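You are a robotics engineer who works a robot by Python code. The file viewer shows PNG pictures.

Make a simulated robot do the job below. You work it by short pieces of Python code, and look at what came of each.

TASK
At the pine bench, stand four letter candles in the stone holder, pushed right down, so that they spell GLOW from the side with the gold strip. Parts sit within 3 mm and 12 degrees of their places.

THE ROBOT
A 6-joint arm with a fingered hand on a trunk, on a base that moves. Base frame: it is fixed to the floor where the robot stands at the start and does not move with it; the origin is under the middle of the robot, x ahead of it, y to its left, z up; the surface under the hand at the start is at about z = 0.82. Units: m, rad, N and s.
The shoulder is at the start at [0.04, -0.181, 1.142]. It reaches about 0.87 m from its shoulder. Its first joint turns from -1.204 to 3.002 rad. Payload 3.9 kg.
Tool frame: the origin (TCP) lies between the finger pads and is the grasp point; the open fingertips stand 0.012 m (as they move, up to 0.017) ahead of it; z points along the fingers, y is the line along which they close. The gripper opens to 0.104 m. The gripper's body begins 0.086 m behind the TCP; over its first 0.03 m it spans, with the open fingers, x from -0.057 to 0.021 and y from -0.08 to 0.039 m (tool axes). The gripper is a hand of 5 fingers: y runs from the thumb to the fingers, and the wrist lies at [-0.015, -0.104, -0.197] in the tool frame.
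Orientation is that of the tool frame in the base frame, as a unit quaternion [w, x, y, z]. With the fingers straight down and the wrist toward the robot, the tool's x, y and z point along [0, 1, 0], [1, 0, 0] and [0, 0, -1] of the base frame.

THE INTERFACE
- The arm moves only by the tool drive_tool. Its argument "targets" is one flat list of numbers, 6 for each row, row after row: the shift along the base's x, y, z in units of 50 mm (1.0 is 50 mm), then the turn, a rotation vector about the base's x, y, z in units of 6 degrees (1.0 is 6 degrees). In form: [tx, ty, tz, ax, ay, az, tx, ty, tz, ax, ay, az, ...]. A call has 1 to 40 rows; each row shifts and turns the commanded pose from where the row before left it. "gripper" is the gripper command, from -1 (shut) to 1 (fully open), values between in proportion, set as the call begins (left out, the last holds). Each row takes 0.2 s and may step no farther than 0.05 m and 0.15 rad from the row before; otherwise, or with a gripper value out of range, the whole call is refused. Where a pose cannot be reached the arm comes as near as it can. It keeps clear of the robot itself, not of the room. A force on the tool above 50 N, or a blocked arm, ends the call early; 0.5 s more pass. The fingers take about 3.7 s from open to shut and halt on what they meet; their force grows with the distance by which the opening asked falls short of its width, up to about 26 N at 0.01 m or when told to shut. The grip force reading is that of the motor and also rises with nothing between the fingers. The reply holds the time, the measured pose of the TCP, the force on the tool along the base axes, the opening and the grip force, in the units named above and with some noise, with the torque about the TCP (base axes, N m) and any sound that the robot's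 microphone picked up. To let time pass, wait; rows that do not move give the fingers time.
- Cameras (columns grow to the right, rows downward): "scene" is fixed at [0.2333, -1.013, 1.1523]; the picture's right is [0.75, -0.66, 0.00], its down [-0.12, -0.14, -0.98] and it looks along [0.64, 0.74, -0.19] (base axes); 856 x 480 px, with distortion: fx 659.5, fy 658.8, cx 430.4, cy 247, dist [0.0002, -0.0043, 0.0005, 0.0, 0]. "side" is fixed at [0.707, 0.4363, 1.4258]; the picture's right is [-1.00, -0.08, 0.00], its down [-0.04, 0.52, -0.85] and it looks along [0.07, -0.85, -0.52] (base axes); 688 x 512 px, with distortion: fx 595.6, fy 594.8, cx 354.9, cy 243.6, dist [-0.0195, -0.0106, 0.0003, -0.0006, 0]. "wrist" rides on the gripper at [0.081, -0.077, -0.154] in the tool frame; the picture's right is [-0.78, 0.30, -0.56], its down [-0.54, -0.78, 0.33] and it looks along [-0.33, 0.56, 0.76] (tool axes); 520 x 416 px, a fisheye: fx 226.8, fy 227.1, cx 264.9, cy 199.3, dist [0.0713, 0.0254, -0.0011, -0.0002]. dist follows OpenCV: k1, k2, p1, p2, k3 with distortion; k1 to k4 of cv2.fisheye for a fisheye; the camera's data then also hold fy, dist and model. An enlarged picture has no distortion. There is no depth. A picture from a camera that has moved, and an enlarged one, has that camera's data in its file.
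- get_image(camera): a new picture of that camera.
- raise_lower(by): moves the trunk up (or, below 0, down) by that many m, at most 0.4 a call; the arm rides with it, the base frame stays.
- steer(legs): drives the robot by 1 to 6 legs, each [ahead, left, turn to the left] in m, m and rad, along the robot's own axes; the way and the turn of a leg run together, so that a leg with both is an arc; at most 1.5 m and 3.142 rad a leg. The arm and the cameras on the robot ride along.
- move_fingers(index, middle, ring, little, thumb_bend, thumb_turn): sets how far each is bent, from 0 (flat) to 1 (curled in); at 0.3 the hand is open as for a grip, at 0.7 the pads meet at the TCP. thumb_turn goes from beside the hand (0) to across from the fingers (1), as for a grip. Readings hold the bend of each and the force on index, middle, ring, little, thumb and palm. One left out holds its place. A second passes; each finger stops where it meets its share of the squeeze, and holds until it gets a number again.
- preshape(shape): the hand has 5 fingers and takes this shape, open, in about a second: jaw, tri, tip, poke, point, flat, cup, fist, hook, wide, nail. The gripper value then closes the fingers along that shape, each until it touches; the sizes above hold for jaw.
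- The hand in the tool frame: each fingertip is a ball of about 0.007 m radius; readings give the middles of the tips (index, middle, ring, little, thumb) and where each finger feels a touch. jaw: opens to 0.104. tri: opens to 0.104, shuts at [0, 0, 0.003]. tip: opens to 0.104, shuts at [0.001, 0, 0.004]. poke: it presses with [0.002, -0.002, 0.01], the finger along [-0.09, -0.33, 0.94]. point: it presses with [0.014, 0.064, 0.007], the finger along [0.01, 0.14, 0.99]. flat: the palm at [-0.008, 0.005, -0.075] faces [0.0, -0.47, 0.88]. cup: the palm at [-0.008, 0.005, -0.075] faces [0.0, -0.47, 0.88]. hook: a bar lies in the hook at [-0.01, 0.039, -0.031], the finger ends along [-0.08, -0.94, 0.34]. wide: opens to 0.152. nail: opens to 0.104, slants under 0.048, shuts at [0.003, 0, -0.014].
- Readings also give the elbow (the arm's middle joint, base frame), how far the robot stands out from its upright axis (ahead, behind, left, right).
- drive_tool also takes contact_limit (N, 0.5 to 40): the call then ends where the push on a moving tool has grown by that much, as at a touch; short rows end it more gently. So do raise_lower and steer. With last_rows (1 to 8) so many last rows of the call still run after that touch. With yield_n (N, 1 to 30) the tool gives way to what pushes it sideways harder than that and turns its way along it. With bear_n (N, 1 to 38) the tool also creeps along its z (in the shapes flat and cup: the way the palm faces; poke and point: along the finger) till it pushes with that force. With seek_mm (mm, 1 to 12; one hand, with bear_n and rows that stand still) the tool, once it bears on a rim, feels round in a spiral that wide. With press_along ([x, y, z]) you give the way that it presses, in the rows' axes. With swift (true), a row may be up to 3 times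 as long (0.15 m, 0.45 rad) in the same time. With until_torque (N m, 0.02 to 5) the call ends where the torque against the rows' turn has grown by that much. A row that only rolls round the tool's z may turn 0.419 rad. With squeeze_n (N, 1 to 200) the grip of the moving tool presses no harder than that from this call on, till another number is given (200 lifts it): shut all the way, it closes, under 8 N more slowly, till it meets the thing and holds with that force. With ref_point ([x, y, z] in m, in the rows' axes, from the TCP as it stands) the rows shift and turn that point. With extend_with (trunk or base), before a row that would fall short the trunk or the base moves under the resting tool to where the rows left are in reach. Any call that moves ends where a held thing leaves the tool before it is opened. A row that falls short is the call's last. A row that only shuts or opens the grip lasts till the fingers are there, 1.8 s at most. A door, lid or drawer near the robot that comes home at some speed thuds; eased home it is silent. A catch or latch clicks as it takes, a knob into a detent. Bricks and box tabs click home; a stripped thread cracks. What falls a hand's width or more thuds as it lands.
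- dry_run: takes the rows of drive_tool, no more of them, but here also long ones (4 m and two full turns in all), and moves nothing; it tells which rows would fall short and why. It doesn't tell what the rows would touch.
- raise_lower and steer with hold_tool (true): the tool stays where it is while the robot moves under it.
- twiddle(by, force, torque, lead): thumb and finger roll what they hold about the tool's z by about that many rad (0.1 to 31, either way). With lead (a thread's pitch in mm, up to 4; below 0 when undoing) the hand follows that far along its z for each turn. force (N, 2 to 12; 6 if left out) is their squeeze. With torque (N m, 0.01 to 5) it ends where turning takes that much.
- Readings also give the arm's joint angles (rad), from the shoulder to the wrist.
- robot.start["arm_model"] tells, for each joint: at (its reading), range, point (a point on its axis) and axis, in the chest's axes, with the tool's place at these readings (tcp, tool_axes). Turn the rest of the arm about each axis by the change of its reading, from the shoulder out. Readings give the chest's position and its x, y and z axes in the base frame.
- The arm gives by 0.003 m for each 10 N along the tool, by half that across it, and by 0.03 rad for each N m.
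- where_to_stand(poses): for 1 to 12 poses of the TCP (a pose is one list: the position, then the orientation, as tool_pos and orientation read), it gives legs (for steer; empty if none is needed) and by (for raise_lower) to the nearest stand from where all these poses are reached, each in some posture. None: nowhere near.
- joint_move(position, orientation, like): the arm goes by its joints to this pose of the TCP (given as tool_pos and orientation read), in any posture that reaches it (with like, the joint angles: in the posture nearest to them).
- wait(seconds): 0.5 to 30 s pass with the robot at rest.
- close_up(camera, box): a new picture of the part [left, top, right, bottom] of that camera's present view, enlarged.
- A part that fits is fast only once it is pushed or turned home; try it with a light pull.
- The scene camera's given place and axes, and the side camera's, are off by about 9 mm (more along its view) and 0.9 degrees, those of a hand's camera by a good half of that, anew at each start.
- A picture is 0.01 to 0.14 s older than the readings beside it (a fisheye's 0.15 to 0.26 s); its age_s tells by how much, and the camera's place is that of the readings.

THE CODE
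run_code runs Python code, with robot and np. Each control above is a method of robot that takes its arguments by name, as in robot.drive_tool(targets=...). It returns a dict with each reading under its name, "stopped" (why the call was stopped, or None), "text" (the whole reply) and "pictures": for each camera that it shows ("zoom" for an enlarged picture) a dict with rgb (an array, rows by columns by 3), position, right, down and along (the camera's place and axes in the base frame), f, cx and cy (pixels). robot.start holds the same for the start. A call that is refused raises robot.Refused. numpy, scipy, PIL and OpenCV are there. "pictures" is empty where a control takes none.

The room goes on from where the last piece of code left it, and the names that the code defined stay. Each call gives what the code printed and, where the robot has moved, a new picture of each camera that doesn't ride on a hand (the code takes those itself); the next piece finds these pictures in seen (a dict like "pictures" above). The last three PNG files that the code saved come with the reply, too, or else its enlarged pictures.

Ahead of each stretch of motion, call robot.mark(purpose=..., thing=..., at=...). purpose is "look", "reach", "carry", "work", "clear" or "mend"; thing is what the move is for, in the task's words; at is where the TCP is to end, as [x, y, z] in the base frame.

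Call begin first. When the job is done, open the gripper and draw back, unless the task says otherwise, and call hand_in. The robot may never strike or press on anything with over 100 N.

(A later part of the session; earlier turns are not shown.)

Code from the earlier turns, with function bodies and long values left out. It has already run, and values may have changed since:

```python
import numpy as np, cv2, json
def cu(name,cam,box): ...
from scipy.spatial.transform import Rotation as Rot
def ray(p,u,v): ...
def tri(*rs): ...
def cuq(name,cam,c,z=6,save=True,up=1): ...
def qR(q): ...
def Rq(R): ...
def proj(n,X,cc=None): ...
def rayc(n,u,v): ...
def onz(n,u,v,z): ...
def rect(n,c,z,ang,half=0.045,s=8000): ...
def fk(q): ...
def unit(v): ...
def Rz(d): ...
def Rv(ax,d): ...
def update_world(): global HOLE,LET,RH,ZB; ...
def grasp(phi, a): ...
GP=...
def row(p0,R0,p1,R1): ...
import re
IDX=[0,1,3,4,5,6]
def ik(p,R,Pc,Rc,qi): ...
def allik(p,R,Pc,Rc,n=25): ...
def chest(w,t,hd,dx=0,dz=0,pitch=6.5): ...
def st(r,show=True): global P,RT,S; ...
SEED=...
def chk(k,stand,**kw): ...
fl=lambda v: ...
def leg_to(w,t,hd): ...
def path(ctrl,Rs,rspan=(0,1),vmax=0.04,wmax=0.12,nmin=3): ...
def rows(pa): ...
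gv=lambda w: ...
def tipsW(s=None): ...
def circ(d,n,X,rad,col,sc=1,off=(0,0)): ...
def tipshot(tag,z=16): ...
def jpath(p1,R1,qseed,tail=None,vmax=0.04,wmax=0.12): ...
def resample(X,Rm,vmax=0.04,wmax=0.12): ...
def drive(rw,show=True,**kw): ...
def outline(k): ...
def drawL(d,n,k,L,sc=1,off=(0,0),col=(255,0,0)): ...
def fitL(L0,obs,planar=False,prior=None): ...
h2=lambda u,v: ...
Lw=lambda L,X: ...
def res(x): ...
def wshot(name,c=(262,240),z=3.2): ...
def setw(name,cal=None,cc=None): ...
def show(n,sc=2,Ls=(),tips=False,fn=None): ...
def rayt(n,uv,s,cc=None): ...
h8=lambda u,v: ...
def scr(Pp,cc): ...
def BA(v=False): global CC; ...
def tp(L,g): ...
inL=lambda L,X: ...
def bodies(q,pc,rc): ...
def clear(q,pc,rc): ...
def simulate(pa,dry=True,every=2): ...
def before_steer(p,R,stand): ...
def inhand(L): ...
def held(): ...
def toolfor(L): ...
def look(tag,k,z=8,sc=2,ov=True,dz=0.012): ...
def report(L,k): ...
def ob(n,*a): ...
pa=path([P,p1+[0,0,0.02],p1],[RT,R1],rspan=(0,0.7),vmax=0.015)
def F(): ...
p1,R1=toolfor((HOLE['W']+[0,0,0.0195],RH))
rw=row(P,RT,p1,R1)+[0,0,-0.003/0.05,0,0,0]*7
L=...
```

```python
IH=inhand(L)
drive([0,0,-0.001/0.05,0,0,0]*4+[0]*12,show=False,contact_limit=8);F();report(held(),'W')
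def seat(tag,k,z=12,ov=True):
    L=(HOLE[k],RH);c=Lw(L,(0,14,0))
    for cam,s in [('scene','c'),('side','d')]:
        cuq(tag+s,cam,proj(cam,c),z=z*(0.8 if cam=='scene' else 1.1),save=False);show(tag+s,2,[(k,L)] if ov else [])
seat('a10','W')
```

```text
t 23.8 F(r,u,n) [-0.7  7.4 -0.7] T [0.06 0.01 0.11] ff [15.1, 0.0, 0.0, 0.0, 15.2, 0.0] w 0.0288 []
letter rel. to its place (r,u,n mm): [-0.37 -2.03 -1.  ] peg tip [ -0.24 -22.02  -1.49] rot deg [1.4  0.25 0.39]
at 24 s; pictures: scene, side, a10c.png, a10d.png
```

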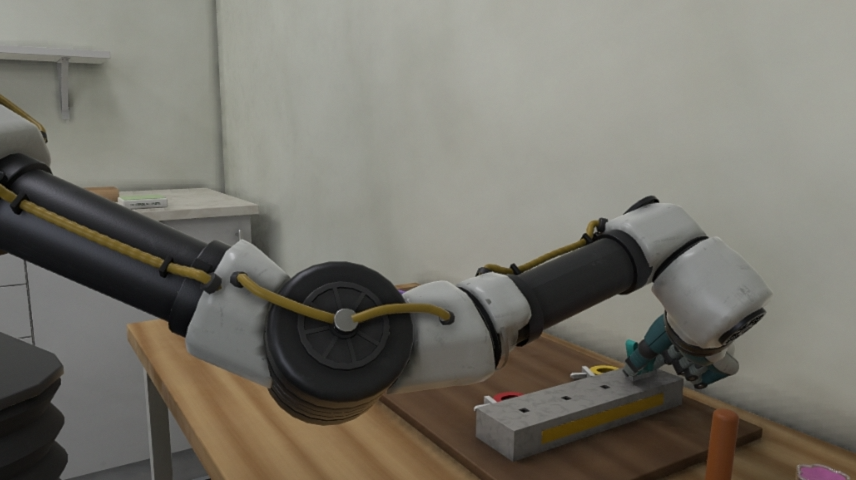

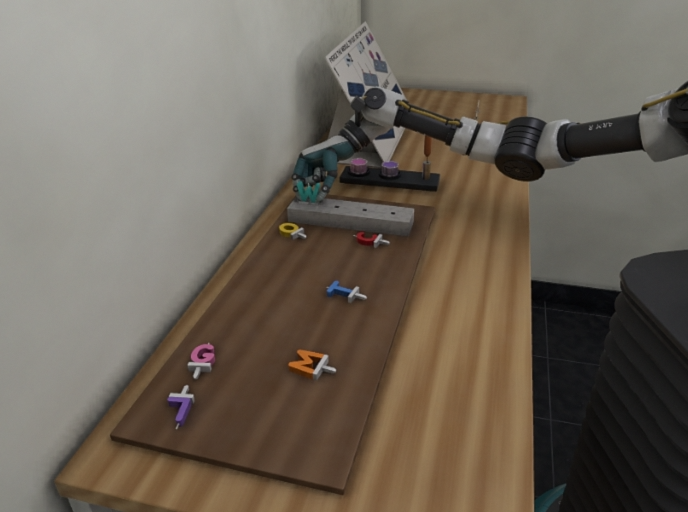

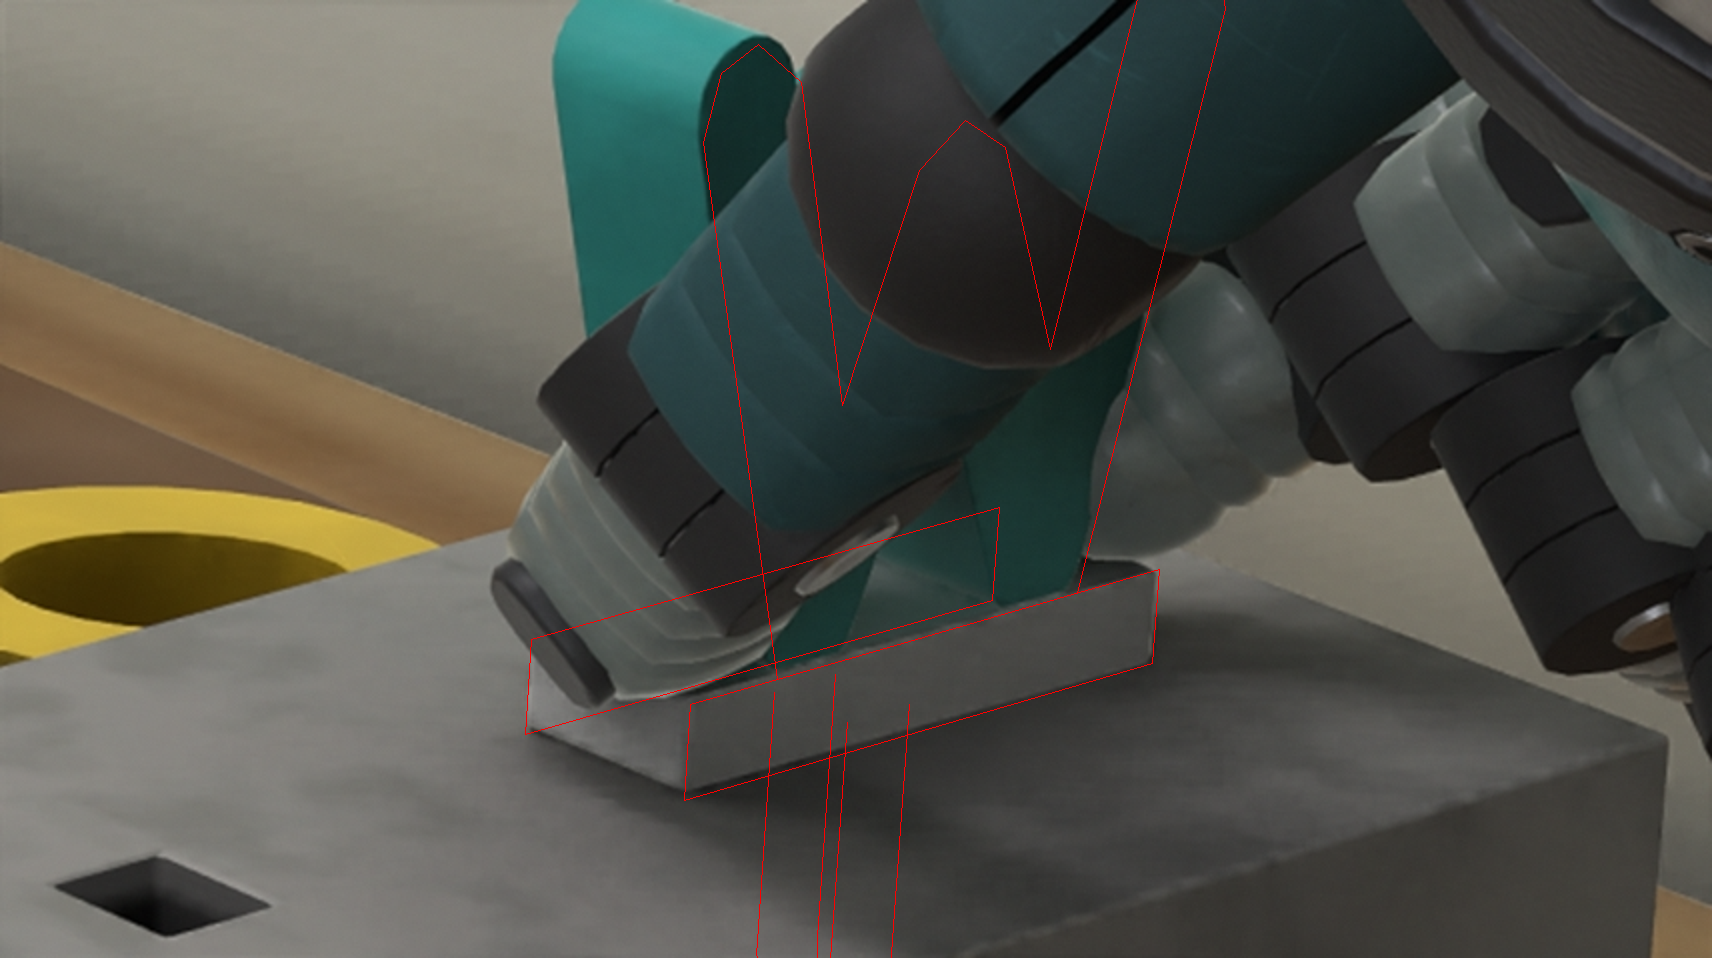

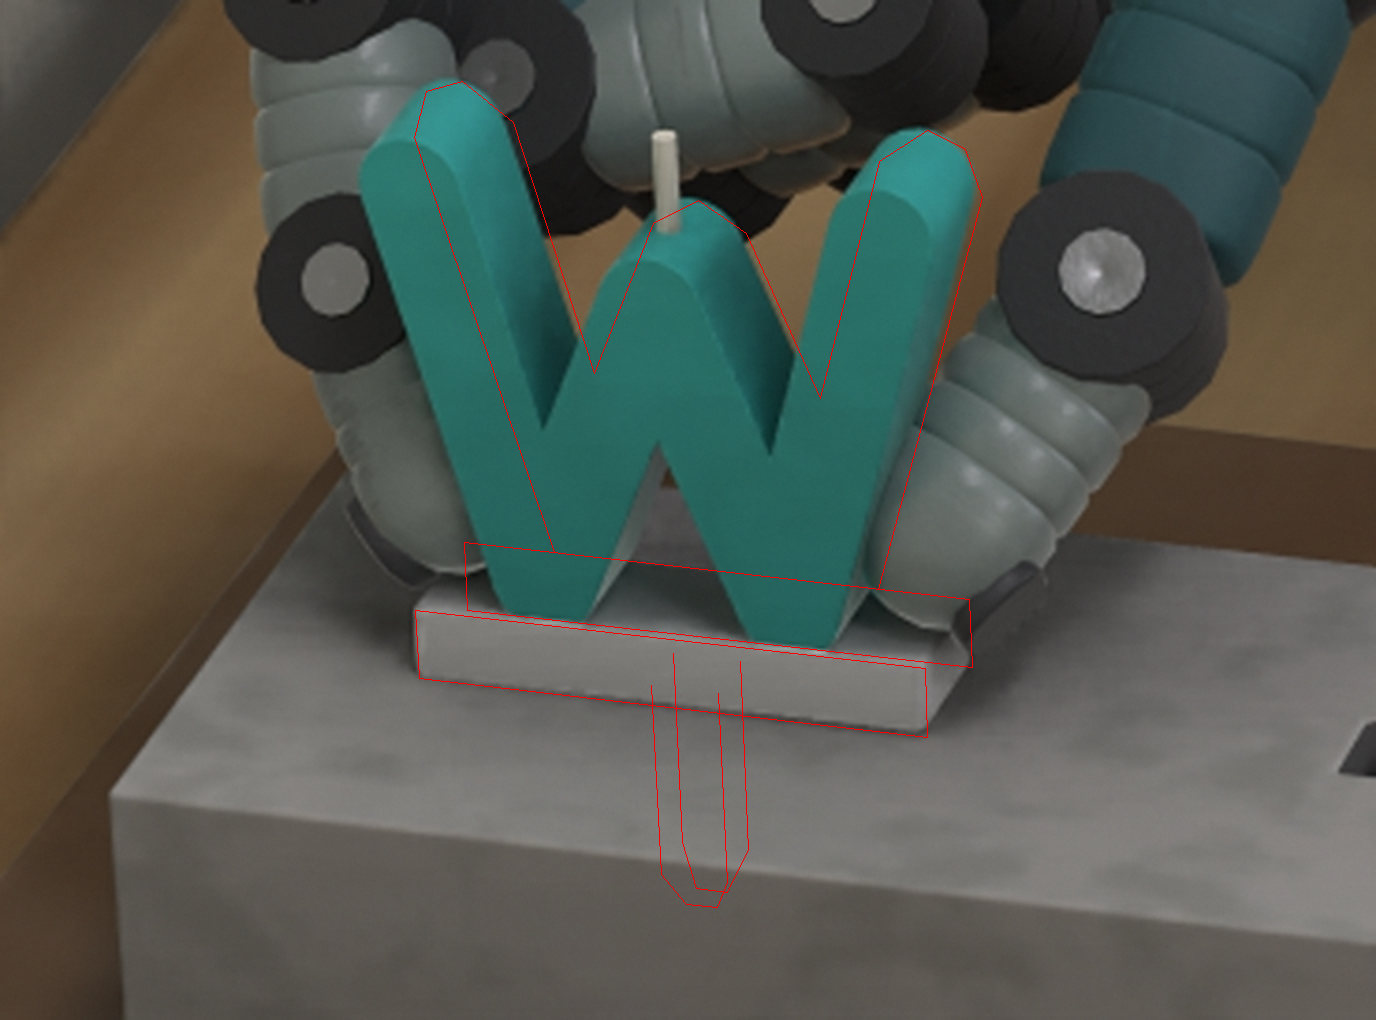

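```python
up=lambda mm,n=1:[0,0,mm/50/n,0,0,0]*n
drive(up(6.5,3)+[0]*18,show=False);F();report(held(),'W')
seat('a11','W')
```

```text
t 25.1 F(r,u,n) [-0.  -0.4 -1.2] T [ 0.04 -0.01 -0.03] ff [5.4, 0.1, 0.1, 0.0, 5.2, 0.0] w 0.0278 []
letter rel. to its place (r,u,n mm): [0.97 0.27 0.11] peg tip [  0.94 -19.73  -0.34] rot deg [ 1.29  0.09 -0.1 ]
at 25 s; pictures: scene, side, a11c.png, a11d.png
```

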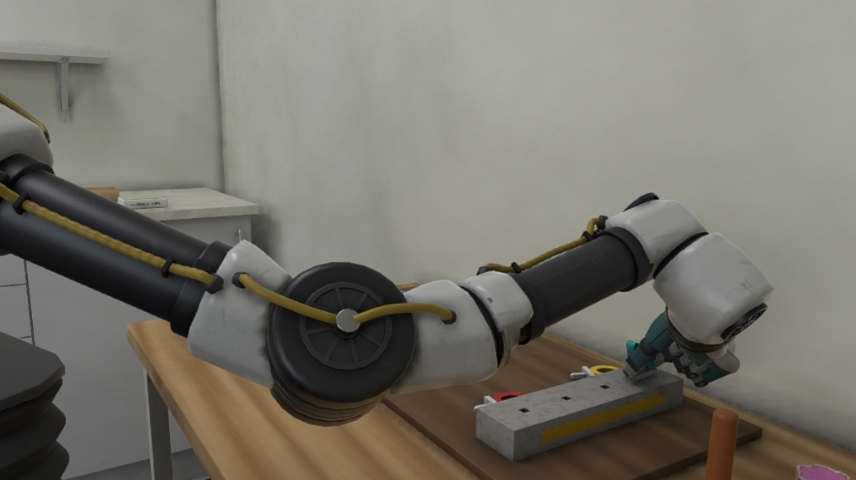

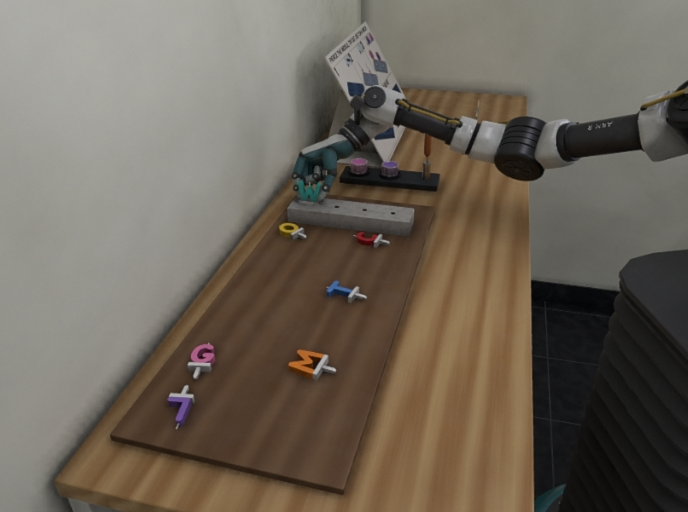

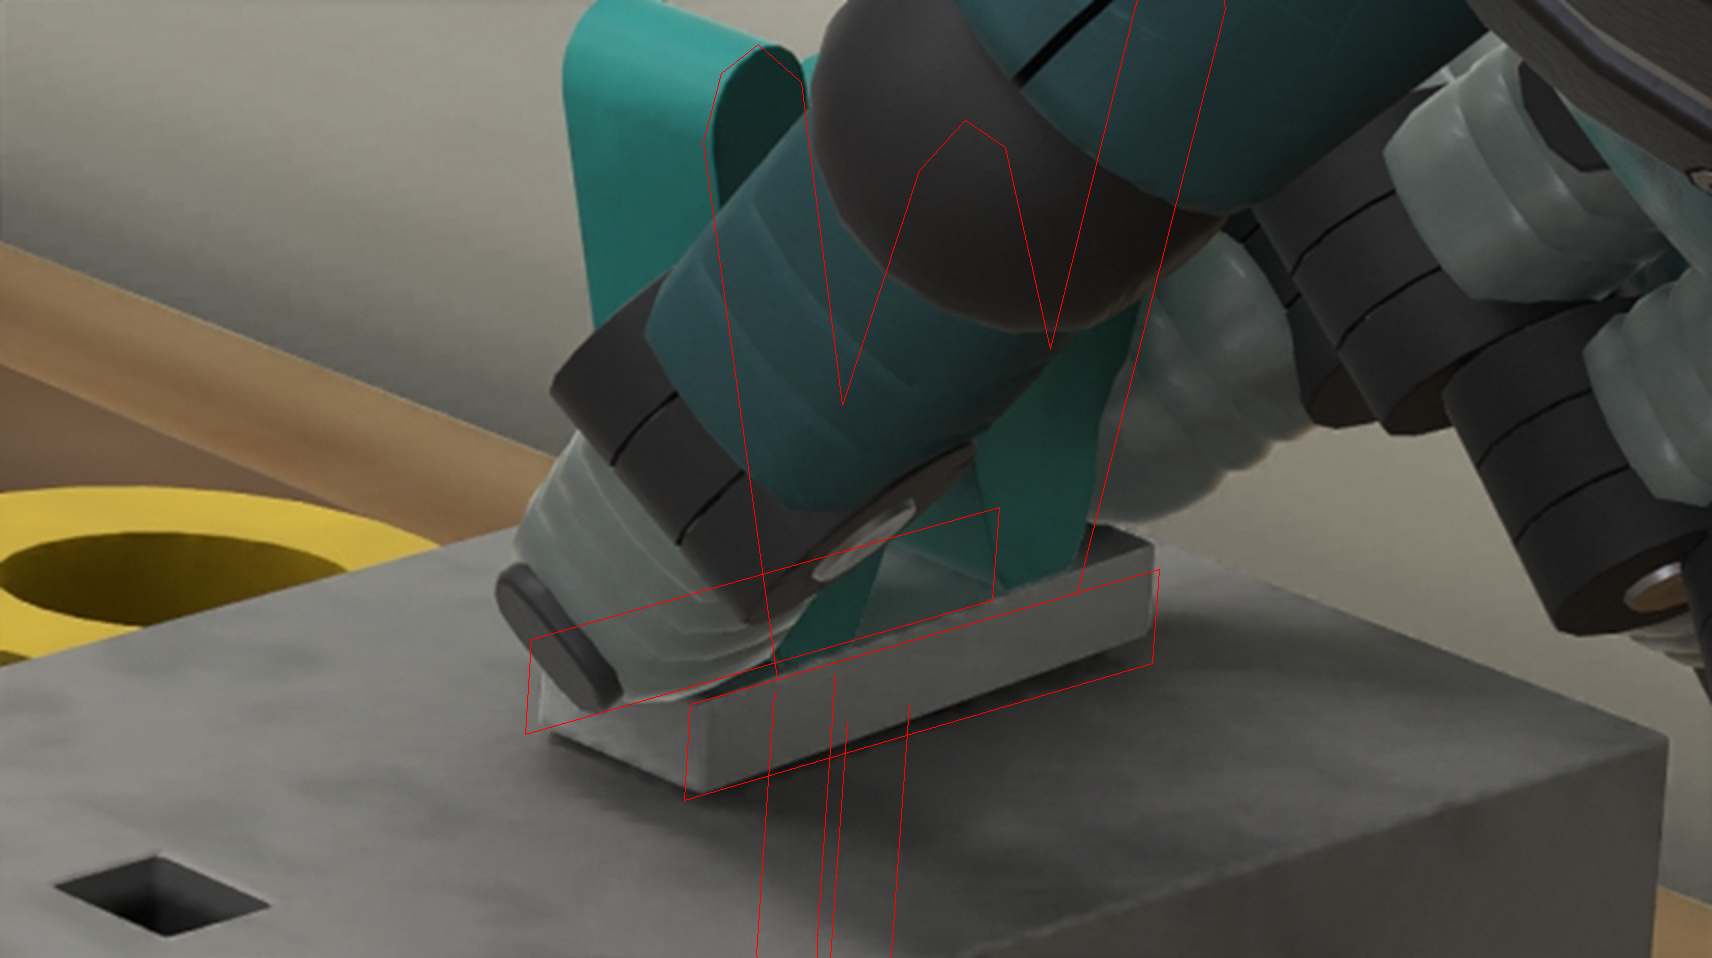

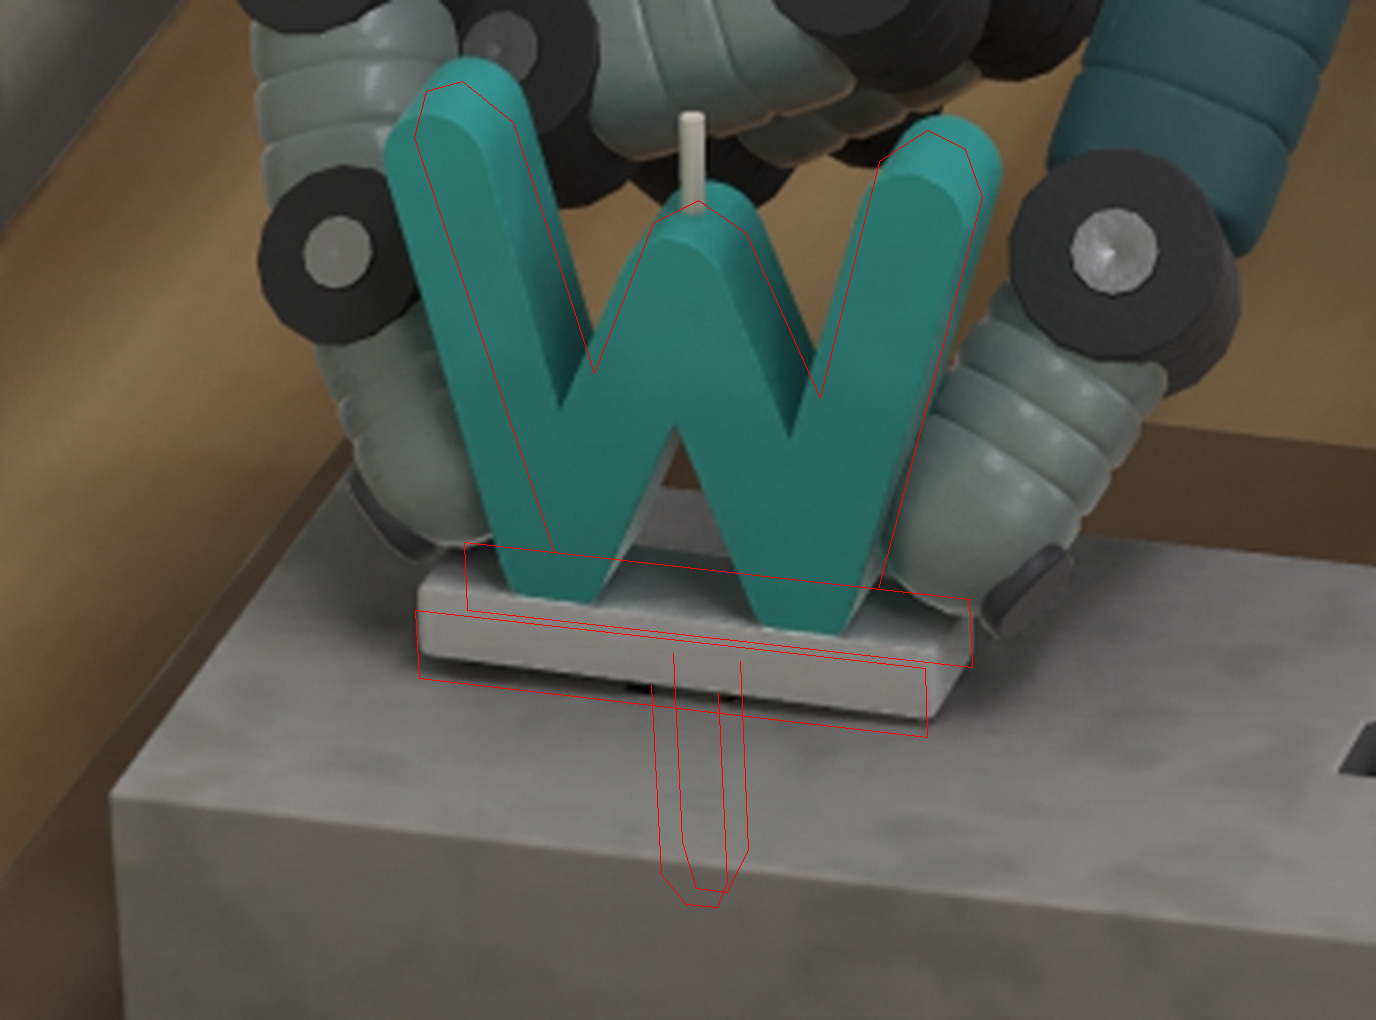

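```python
drive(up(-12,6)+[0]*12,show=False,contact_limit=14);F();report(held(),'W')
seat('a12','W')
```

```text
STOPPED stopped in row 8: the force on the tool changed by as much as was asked; the commanded pose now lies on the row's line, as far along as the tool got
t 27.4 F(r,u,n) [-0.4 13.6 -0.1] T [-0.02  0.04  0.02] ff [14.8, 0.1, 0.1, 0.0, 17.5, 0.0] w 0.0258 ["stopped in row 8: the force on the tool changed by as much as was asked; the commanded pose now lies on the row's line, as far along as the tool got"]
letter rel. to its place (r,u,n mm): [ 1.68 -0.51 -1.54] peg tip [  1.82 -20.5   -2.14] rot deg [1.74 0.32 0.39]
at 27 s; pictures: scene, side, a12c.png, a12d.png
```

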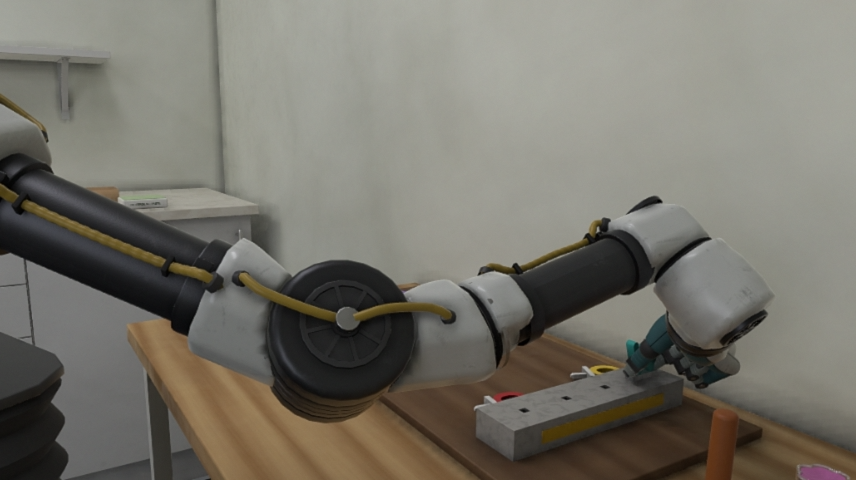

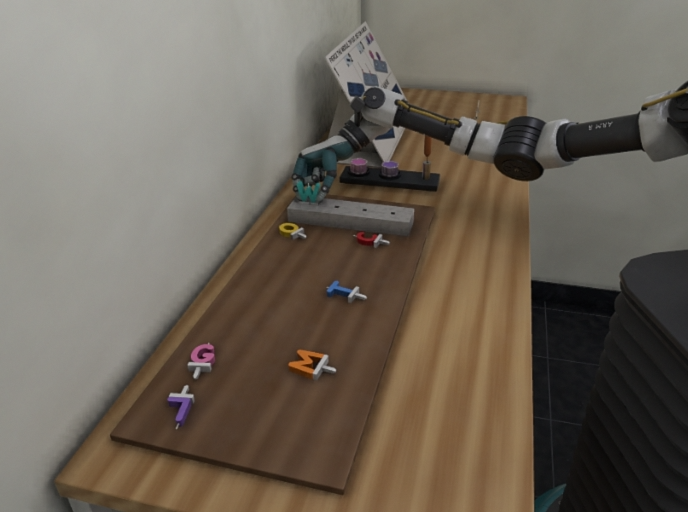

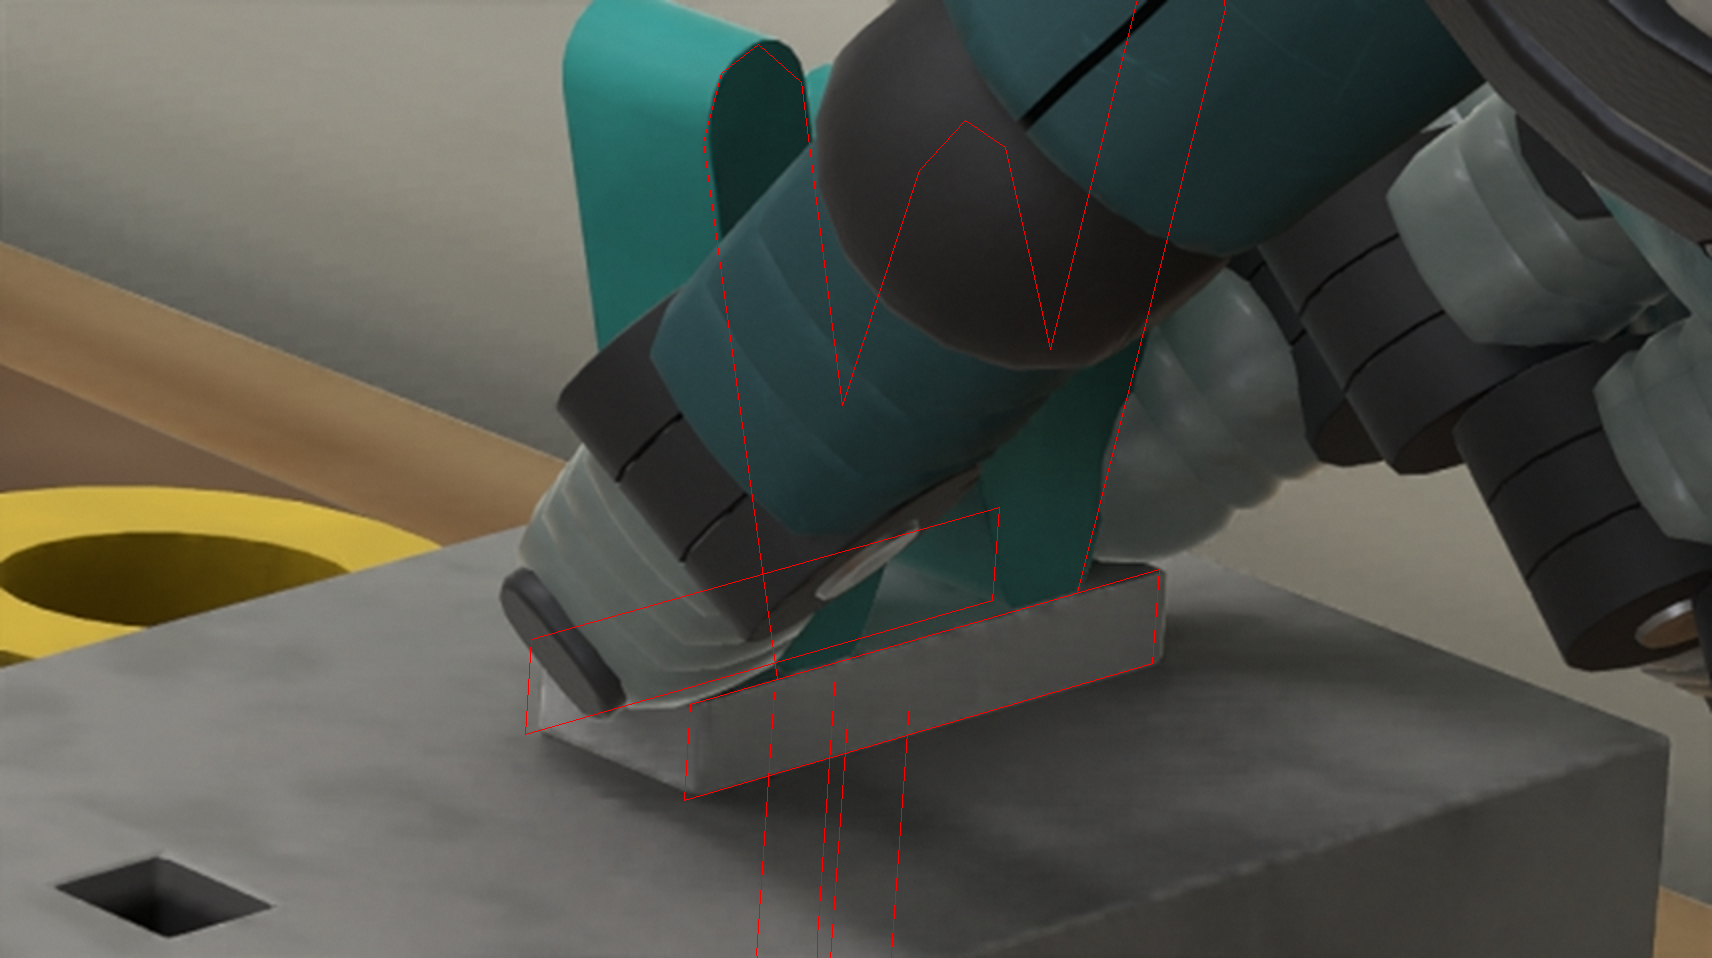

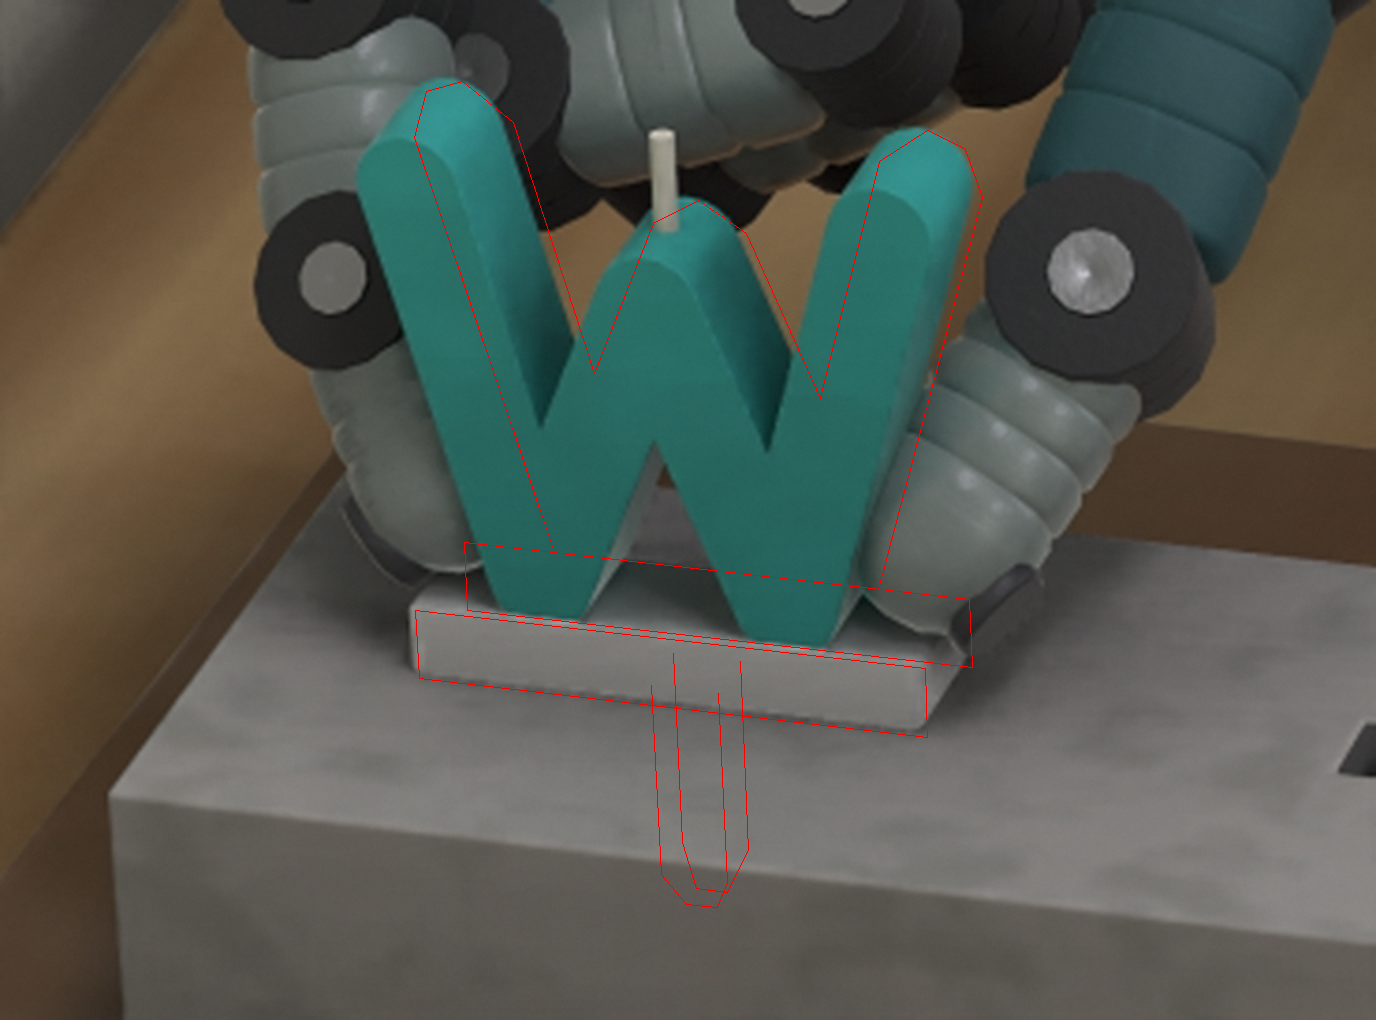

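```python
def here(): return np.array(S['chest position']),np.array(S['chest axes']).T
def tryp(p,R,seed):
    pc,rc=here();q,ok=ik(p,R,pc,rc,seed)
    return (q[IDX].round(2).tolist(),{k:v for k,v in clear(q,pc,rc).items() if k!='awl'}) if ok else None
print(LET['O'][0],onz('side',347,291,0.84),onz('side',371,239,0.84))
G1={'c':([0,0.020,0.0025],grasp(66,10)),'m':([0,0.020,0.0025],grasp(114,20))}
for k,g in G1.items(): print(k,tryp(*tp(LET['O'],g),SEED['O1c']))
def lying(c,yaw):
    R=Rz(yaw);return np.array([c[0],c[1],ZB+0.006])-R@[0,0.026,0],R
for c in [(0.86,-0.50),(0.88,-0.48),(0.90,-0.47),(0.90,-0.42)]:
    for yaw in [-50,-35,-20]:
        L=lying(c,yaw)
        print(c,yaw,'set',tryp(*tp(L,G1['c']),SEED['O1c']),'\n      grasp',tryp(*tp(L,GP['O']),SEED['Lp']))
```

```text
[ 0.9062 -0.553   0.8372] [ 0.7928 -0.3685  0.84  ] [ 0.7632 -0.5418  0.84  ]
c ([1.3, 0.22, 0.33, -0.57, -1.34, 1.07], {'wall': (0.026, 'cam'), 'bench': (0.069, 'palm')})
m ([0.96, 0.28, 0.99, -0.25, -1.27, 0.14], {'wall': (0.039, 'palm'), 'bench': (0.047, 'elbow')})
(0.86, -0.5) -50 set ([0.67, 0.39, 1.57, 0.28, -1.47, -0.12], {'wall': (0.106, 'palm'), 'bench': (-0.011, 'elbow')}) 
      grasp None
(0.86, -0.5) -35 set ([0.67, 0.48, 1.56, 0.52, -1.45, -0.35], {'wall': (0.102, 'palm'), 'bench': (-0.002, 'elbow')}) 
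      grasp ([1.1, 0.02, 0.54, -0.96, -1.56, 0.59], {'wall': (0.09, 'palm'), 'bench': (0.04, 'cam')})
(0.86, -0.5) -20 set ([0.71, 0.54, 1.49, 0.74, -1.47, -0.62], {'wall': (0.1, 'palm'), 'bench': (0.012, 'elbow')}) 
      grasp ([0.9, 0.02, 0.93, -0.93, -1.46, 0.29], {'wall': (0.102, 'palm'), 'bench': (0.026, 'elbow')})
(0.88, -0.48) -50 set ([0.74, 0.32, 1.47, 0.21, -1.44, -0.15], {'wall': (0.09, 'palm'), 'bench': (-0.002, 'elbow')}) 
      grasp None
(0.88, -0.48) -35 set ([0.75, 0.4, 1.46, 0.45, -1.44, -0.39], {'wall': (0.086, 'palm'), 'bench': (0.006, 'elbow')}) 
      grasp None
(0.88, -0.48) -20 set ([0.79, 0.46, 1.39, 0.66, -1.46, -0.65], {'wall': (0.084, 'palm'), 'bench': (0.02, 'elbow')}) 
      grasp ([0.99, -0.01, 0.74, -0.96, -1.42, 0.37], {'wall': (0.086, 'palm'), 'bench': (0.04, 'cam')})
(0.9, -0.47) -50 set ([0.81, 0.28, 1.35, 0.17, -1.4, -0.18], {'wall': (0.072, 'palm'), 'bench': (0.011, 'elbow')}) 
      grasp None
(0.9, -0.47) -35 set ([0.82, 0.35, 1.34, 0.4, -1.41, -0.43], {'wall': (0.068, 'palm'), 'bench': (0.018, 'elbow')}) 
      grasp None
(0.9, -0.47) -20 set ([0.87, 0.41, 1.27, 0.61, -1.44, -0.7], {'wall': (0.066, 'palm'), 'bench': (0.033, 'elbow')}) 
      grasp ([1.11, -0.01, 0.52, -0.98, -1.37, 0.46], {'wall': (0.068, 'palm'), 'bench': (0.04, 'cam')})
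(0.9, -0.42) -50 set ([0.83, 0.17, 1.34, 0.05, -1.41, -0.15], {'wall': (0.081, 'palm'), 'bench': (0.012, 'elbow')}) 
      grasp None
(0.9, -0.42) -35 set ([0.84, 0.24, 1.35, 0.28, -1.42, -0.4], {'wall': (0.077, 'palm'), 'bench': (0.016, 'elbow')}) 
      grasp None
(0.9, -0.42) -20 set ([0.88, 0.3, 1.3, 0.5, -1.45, -0.66], {'wall': (0.075, 'palm'), 'bench': (0.027, 'elbow')}) 
      grasp ([1.19, -0.09, 0.34, -1.03, -1.37, 0.58], {'wall': (0.077, 'palm'), 'bench': (0.04, 'cam')})
at 27 s; pictures: none, as the robot has not moved
```

```python
def handpts(w):
    h=w/2;k=(w-0.03)/0.074
    th=[([0,-h-0.008,0.003],0.0088),([0,-h-0.0165+0.011*k,-0.019],0.0125),([0,-0.039-0.008*k,-0.052],0.014),([0,-0.038,-0.095],0.018)]
    ix=[([0.001,h+0.007,0.004],0.0075),([0.003,h+0.0135-0.011*k,-0.011],0.0095),([0.006,0.036+0.006*k,-0.033],0.011),([0.012,0.026,-0.076],0.012)]
    md=[([-0.011,0.028,-0.078],0.012),([-0.010,0.032,-0.030],0.0115),([-0.009,0.004,-0.030],0.010),([-0.009,-0.004,-0.05],0.008)]
    rg=[([-0.031,0.026,-0.082],0.012),([-0.029,0.029,-0.037],0.0115),([-0.027,0.002,-0.037],0.010)]
    lt=[([-0.049,0.018,-0.085],0.012),([-0.045,0.02,-0.044],0.011),([-0.041,0.0,-0.042],0.010)]
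    out=[]
    for nm,ch in zip(['thumb','index','mid','ring','little'],[th,ix,md,rg,lt]):
        for (a,ra),(b,rb) in zip(ch[:-1],ch[1:]):
            for f in np.linspace(0,1,4): out.append((nm,np.array(a)*(1-f)+np.array(b)*f,ra*(1-f)+rb*f))
    return out
def strokes(k):
    th=np.linspace(0,2*np.pi,40)
    if k in 'OGC': return np.c_[0.013*np.cos(th),0.026+0.016*np.sin(th)]
    c={'L':[(-10,42),(-10,10.1),(11.6,10.1)],'W':[(-18.8,42),(-10,10),(0,34),(10,10),(18.8,42)]}[k];c=np.array(c)/1000
    return np.vstack([np.linspace(a,b,18) for a,b in zip(c[:-1],c[1:])])
def dbox(x,c,h): d=np.abs(x-c)-h;return np.linalg.norm(np.maximum(d,0))+min(d.max(),0)
def dletter(k,L,X):
    x=(X-L[0])@L[1];d2=np.linalg.norm(strokes(k)-x[:2],axis=1).min()-0.0042;dn=abs(x[2])-0.006
    d=np.hypot(max(d2,0),max(dn,0))+min(max(d2,dn),0)
    wk={'W':(0,0.042),'L':(-0.01,0.05)}.get(k,(0,0.05))
    return min(d,dbox(x,[0,0.003,0],[0.0208 if k=='W' else 0.0158,0.003,0.006]),dbox(x,[0,-0.01,0],[0.00275,0.01,0.00275]),dbox(x,[*wk,0],[0.001,0.004,0.001]))
def hclear(p,R,w,objs):
    out={};hc=(HOLE['G']+HOLE['W'])/2
    for nm,x,r in handpts(w):
        X=p+R@x;d={'holder':dbox((X-hc)@RH,[0,-0.016,0],[0.125,0.016,0.03])-r,'board':X[2]-ZB-r}
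        for k,L in objs.items(): d[k]=dletter(k[0],L,X)-r
        for k,v in d.items():
            if k not in out or v*1000<out[k][0]: out[k]=(round(float(v*1000),1),nm)
    return out
PL=lambda k:(HOLE[k],RH)
pO,RO=tp(LET['O'],G1['m'])
pa=path([P,P+[0,-0.004,0.062],(P+pO)/2*[1,1,0]+[0,0.005,0.955],pO+[0,0.004,0.095],pO+[0,0,0.022]],[RT,RO],rspan=(0.15,0.8),vmax=0.025)
simulate(pa)
for i,(p,R) in enumerate(zip(*pa)): print(i,hclear(p,R,0.064,{'W':PL('W'),'O':LET['O']}))
print(hclear(pO,RO,0.064,{'W':PL('W'),'O':LET['O']}))
```

```text
0 True [ 0.897 -0.637  0.88 ] [ 0.86  0.85  0.91  1.33 -1.16  0.11] {'awl': (0.086, 'wr'), 'wall': (0.05, 'palm'), 'bench': (0.057, 'palm')}
2 True [ 0.898 -0.638  0.906] [ 0.87  0.87  0.96  1.32 -1.19  0.17] {'awl': (0.098, 'wr'), 'wall': (0.049, 'palm'), 'bench': (0.082, 'palm')}
4 True [ 0.9   -0.63   0.939] [ 0.91  0.83  1.12  1.05 -1.3   0.28] {'awl': (0.15, 'fore'), 'wall': (0.048, 'palm'), 'bench': (0.095, 'elbow')}
6 True [ 0.906 -0.611  0.95 ] [ 0.97  0.72  1.2   0.73 -1.43  0.29] {'awl': (0.191, 'fore'), 'wall': (0.046, 'palm'), 'bench': (0.09, 'elbow')}
8 True [ 0.912 -0.59   0.951] [ 1.03  0.57  1.21  0.4  -1.51  0.22] {'awl': (0.223, 'elbow'), 'wall': (0.044, 'palm'), 'bench': (0.086, 'elbow')}
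10 True [ 0.918 -0.571  0.942] [ 1.06  0.42  1.16  0.08 -1.51  0.13] {'awl': (0.26, 'elbow'), 'wall': (0.041, 'palm'), 'bench': (0.083, 'elbow')}
12 True [ 0.922 -0.563  0.914] [ 1.04  0.31  1.08 -0.2  -1.43  0.08] {'awl': (0.291, 'elbow'), 'wall': (0.04, 'palm'), 'bench': (0.072, 'elbow')}
14 True [ 0.923 -0.563  0.873] [ 0.99  0.29  1.02 -0.25 -1.34  0.11] {'awl': (0.297, 'elbow'), 'wall': (0.039, 'palm'), 'bench': (0.057, 'elbow')}
15 True [ 0.923 -0.563  0.865] [ 0.98  0.29  1.02 -0.25 -1.32  0.11] {'awl': (0.297, 'elbow'), 'wall': (0.039, 'palm'), 'bench': (0.054, 'elbow')}
every row is in reach
0 {'holder': (6.2, 'thumb'), 'board': (37.8, 'little'), 'W': (10.3, 'thumb'), 'O': (57.7, 'index')}
1 {'holder': (14.3, 'thumb'), 'board': (45.9, 'little'), 'W': (8.2, 'thumb'), 'O': (62.7, 'index')}
2 {'holder': (31.7, 'thumb'), 'board': (63.3, 'little'), 'W': (6.0, 'thumb'), 'O': (74.6, 'index')}
3 {'holder': (52.1, 'thumb'), 'board': (83.7, 'thumb'), 'W': (13.3, 'thumb'), 'O': (89.1, 'index')}
4 {'holder': (65.2, 'thumb'), 'board': (96.9, 'thumb'), 'W': (23.5, 'thumb'), 'O': (97.8, 'index')}
5 {'holder': (73.0, 'thumb'), 'board': (104.7, 'thumb'), 'W': (31.4, 'thumb'), 'O': (101.5, 'index')}
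6 {'holder': (75.7, 'thumb'), 'board': (107.4, 'thumb'), 'W': (37.1, 'thumb'), 'O': (100.9, 'index')}
7 {'holder': (77.0, 'thumb'), 'board': (108.4, 'thumb'), 'W': (42.9, 'thumb'), 'O': (99.5, 'index')}
8 {'holder': (77.7, 'thumb'), 'board': (107.6, 'thumb'), 'W': (48.8, 'thumb'), 'O': (97.4, 'index')}
9 {'holder': (77.6, 'thumb'), 'board': (104.9, 'thumb'), 'W': (54.5, 'thumb'), 'O': (94.0, 'index')}
10 {'holder': (75.1, 'thumb'), 'board': (98.6, 'thumb'), 'W': (58.8, 'thumb'), 'O': (87.5, 'index')}
11 {'holder': (67.4, 'thumb'), 'board': (87.0, 'thumb'), 'W': (59.2, 'thumb'), 'O': (75.9, 'index')}
12 {'holder': (56.3, 'thumb'), 'board': (70.8, 'thumb'), 'W': (59.4, 'thumb'), 'O': (60.1, 'index')}
13 {'holder': (42.8, 'thumb'), 'board': (48.0, 'index'), 'W': (47.2, 'little'), 'O': (38.0, 'index')}
14 {'holder': (36.7, 'thumb'), 'board': (30.5, 'thumb'), 'W': (37.8, 'little'), 'O': (22.0, 'index')}
15 {'holder': (35.7, 'thumb'), 'board': (22.4, 'index'), 'W': (34.6, 'little'), 'O': (15.1, 'index')}
{'holder': (28.4, 'ring'), 'board': (0.4, 'index'), 'W': (32.8, 'little'), 'O': (4.0, 'thumb')}
at 27 s; pictures: scene, side
```

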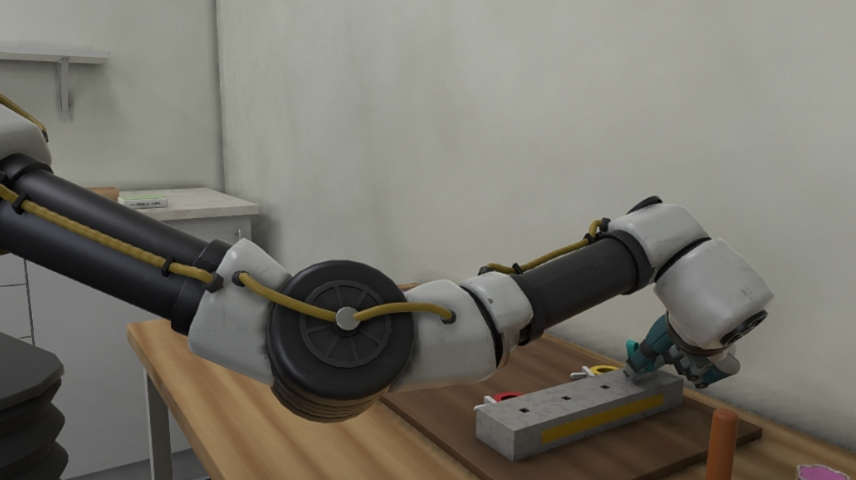

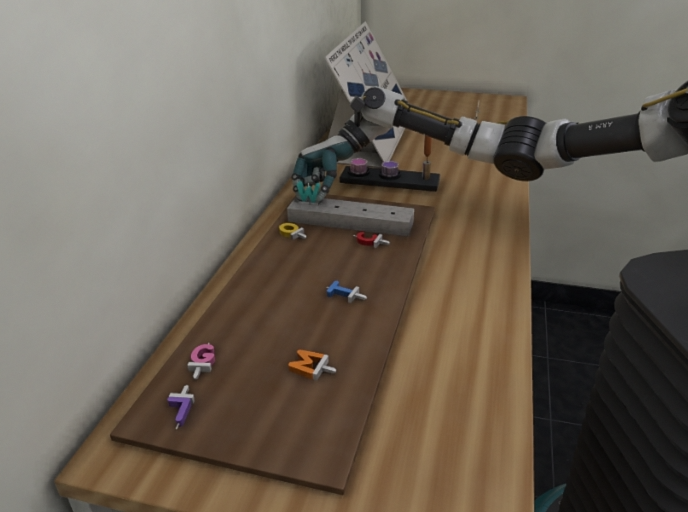

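```python
robot.mark(purpose='clear',thing='letter candle W',at=fl(P+[0,0,0.06]))
drive(up(9,3)+[0]*6,show=False,gripper=gv(0.066));F();print(inL(PL('W'),tipsW()[[0,4]]))
if S['grip_width']>0.058:
    robot.mark(purpose='reach',thing='letter candle O',at=fl(pO))
    pa=path([P,P+[0,-0.004,0.062],(P+pO)/2*[1,1,0]+[0,0.005,0.955],pO+[0,0.004,0.095],pO+[0,0,0.02]],[RT,RO],rspan=(0.15,0.8),vmax=0.025)
    drive(rows(pa),show=False);F()
    print('err',(P-pa[0][-1])*1000,np.degrees(Rot.from_matrix(RT@RO.T).as_rotvec()),inL(LET['O'],tipsW()[[0,4]]))
    c=Lw(LET['O'],(10,25,20))
    cuq('b1d','side',proj('side',c),z=7,save=False);show('b1d',2,[('O',LET['O']),('W',PL('W'))],True)
    wshot('b1w',c=(262,240),z=3.2);show('b1w',2,[('O',LET['O'])],True)
```

```text
t 28.6 F(r,u,n) [ 0.2 -0.3 -0.5] T [ 0.   -0.01  0.  ] ff [0.0, 0.0, 0.0, 0.1, 0.0, 0.1] w 0.0692 []
[[ 42.2414  20.1125  -0.9021]
 [-37.9711  20.5316  -0.1477]]
t 32.2 F(r,u,n) [-0.4 -1.1 -0. ] T [ 0.01 -0.01 -0.  ] ff [0.1, 0.1, 0.1, 0.0, 0.0, 0.2] w 0.0697 []
err [-0.396   0.878  -0.8971] [ 0.2282  0.105  -0.1487] [[-16.4436  54.9896  20.8358]
 [ 16.1228 -18.2961  22.6819]]
at 32 s; pictures: scene, side, b1d.png, b1w.png
```

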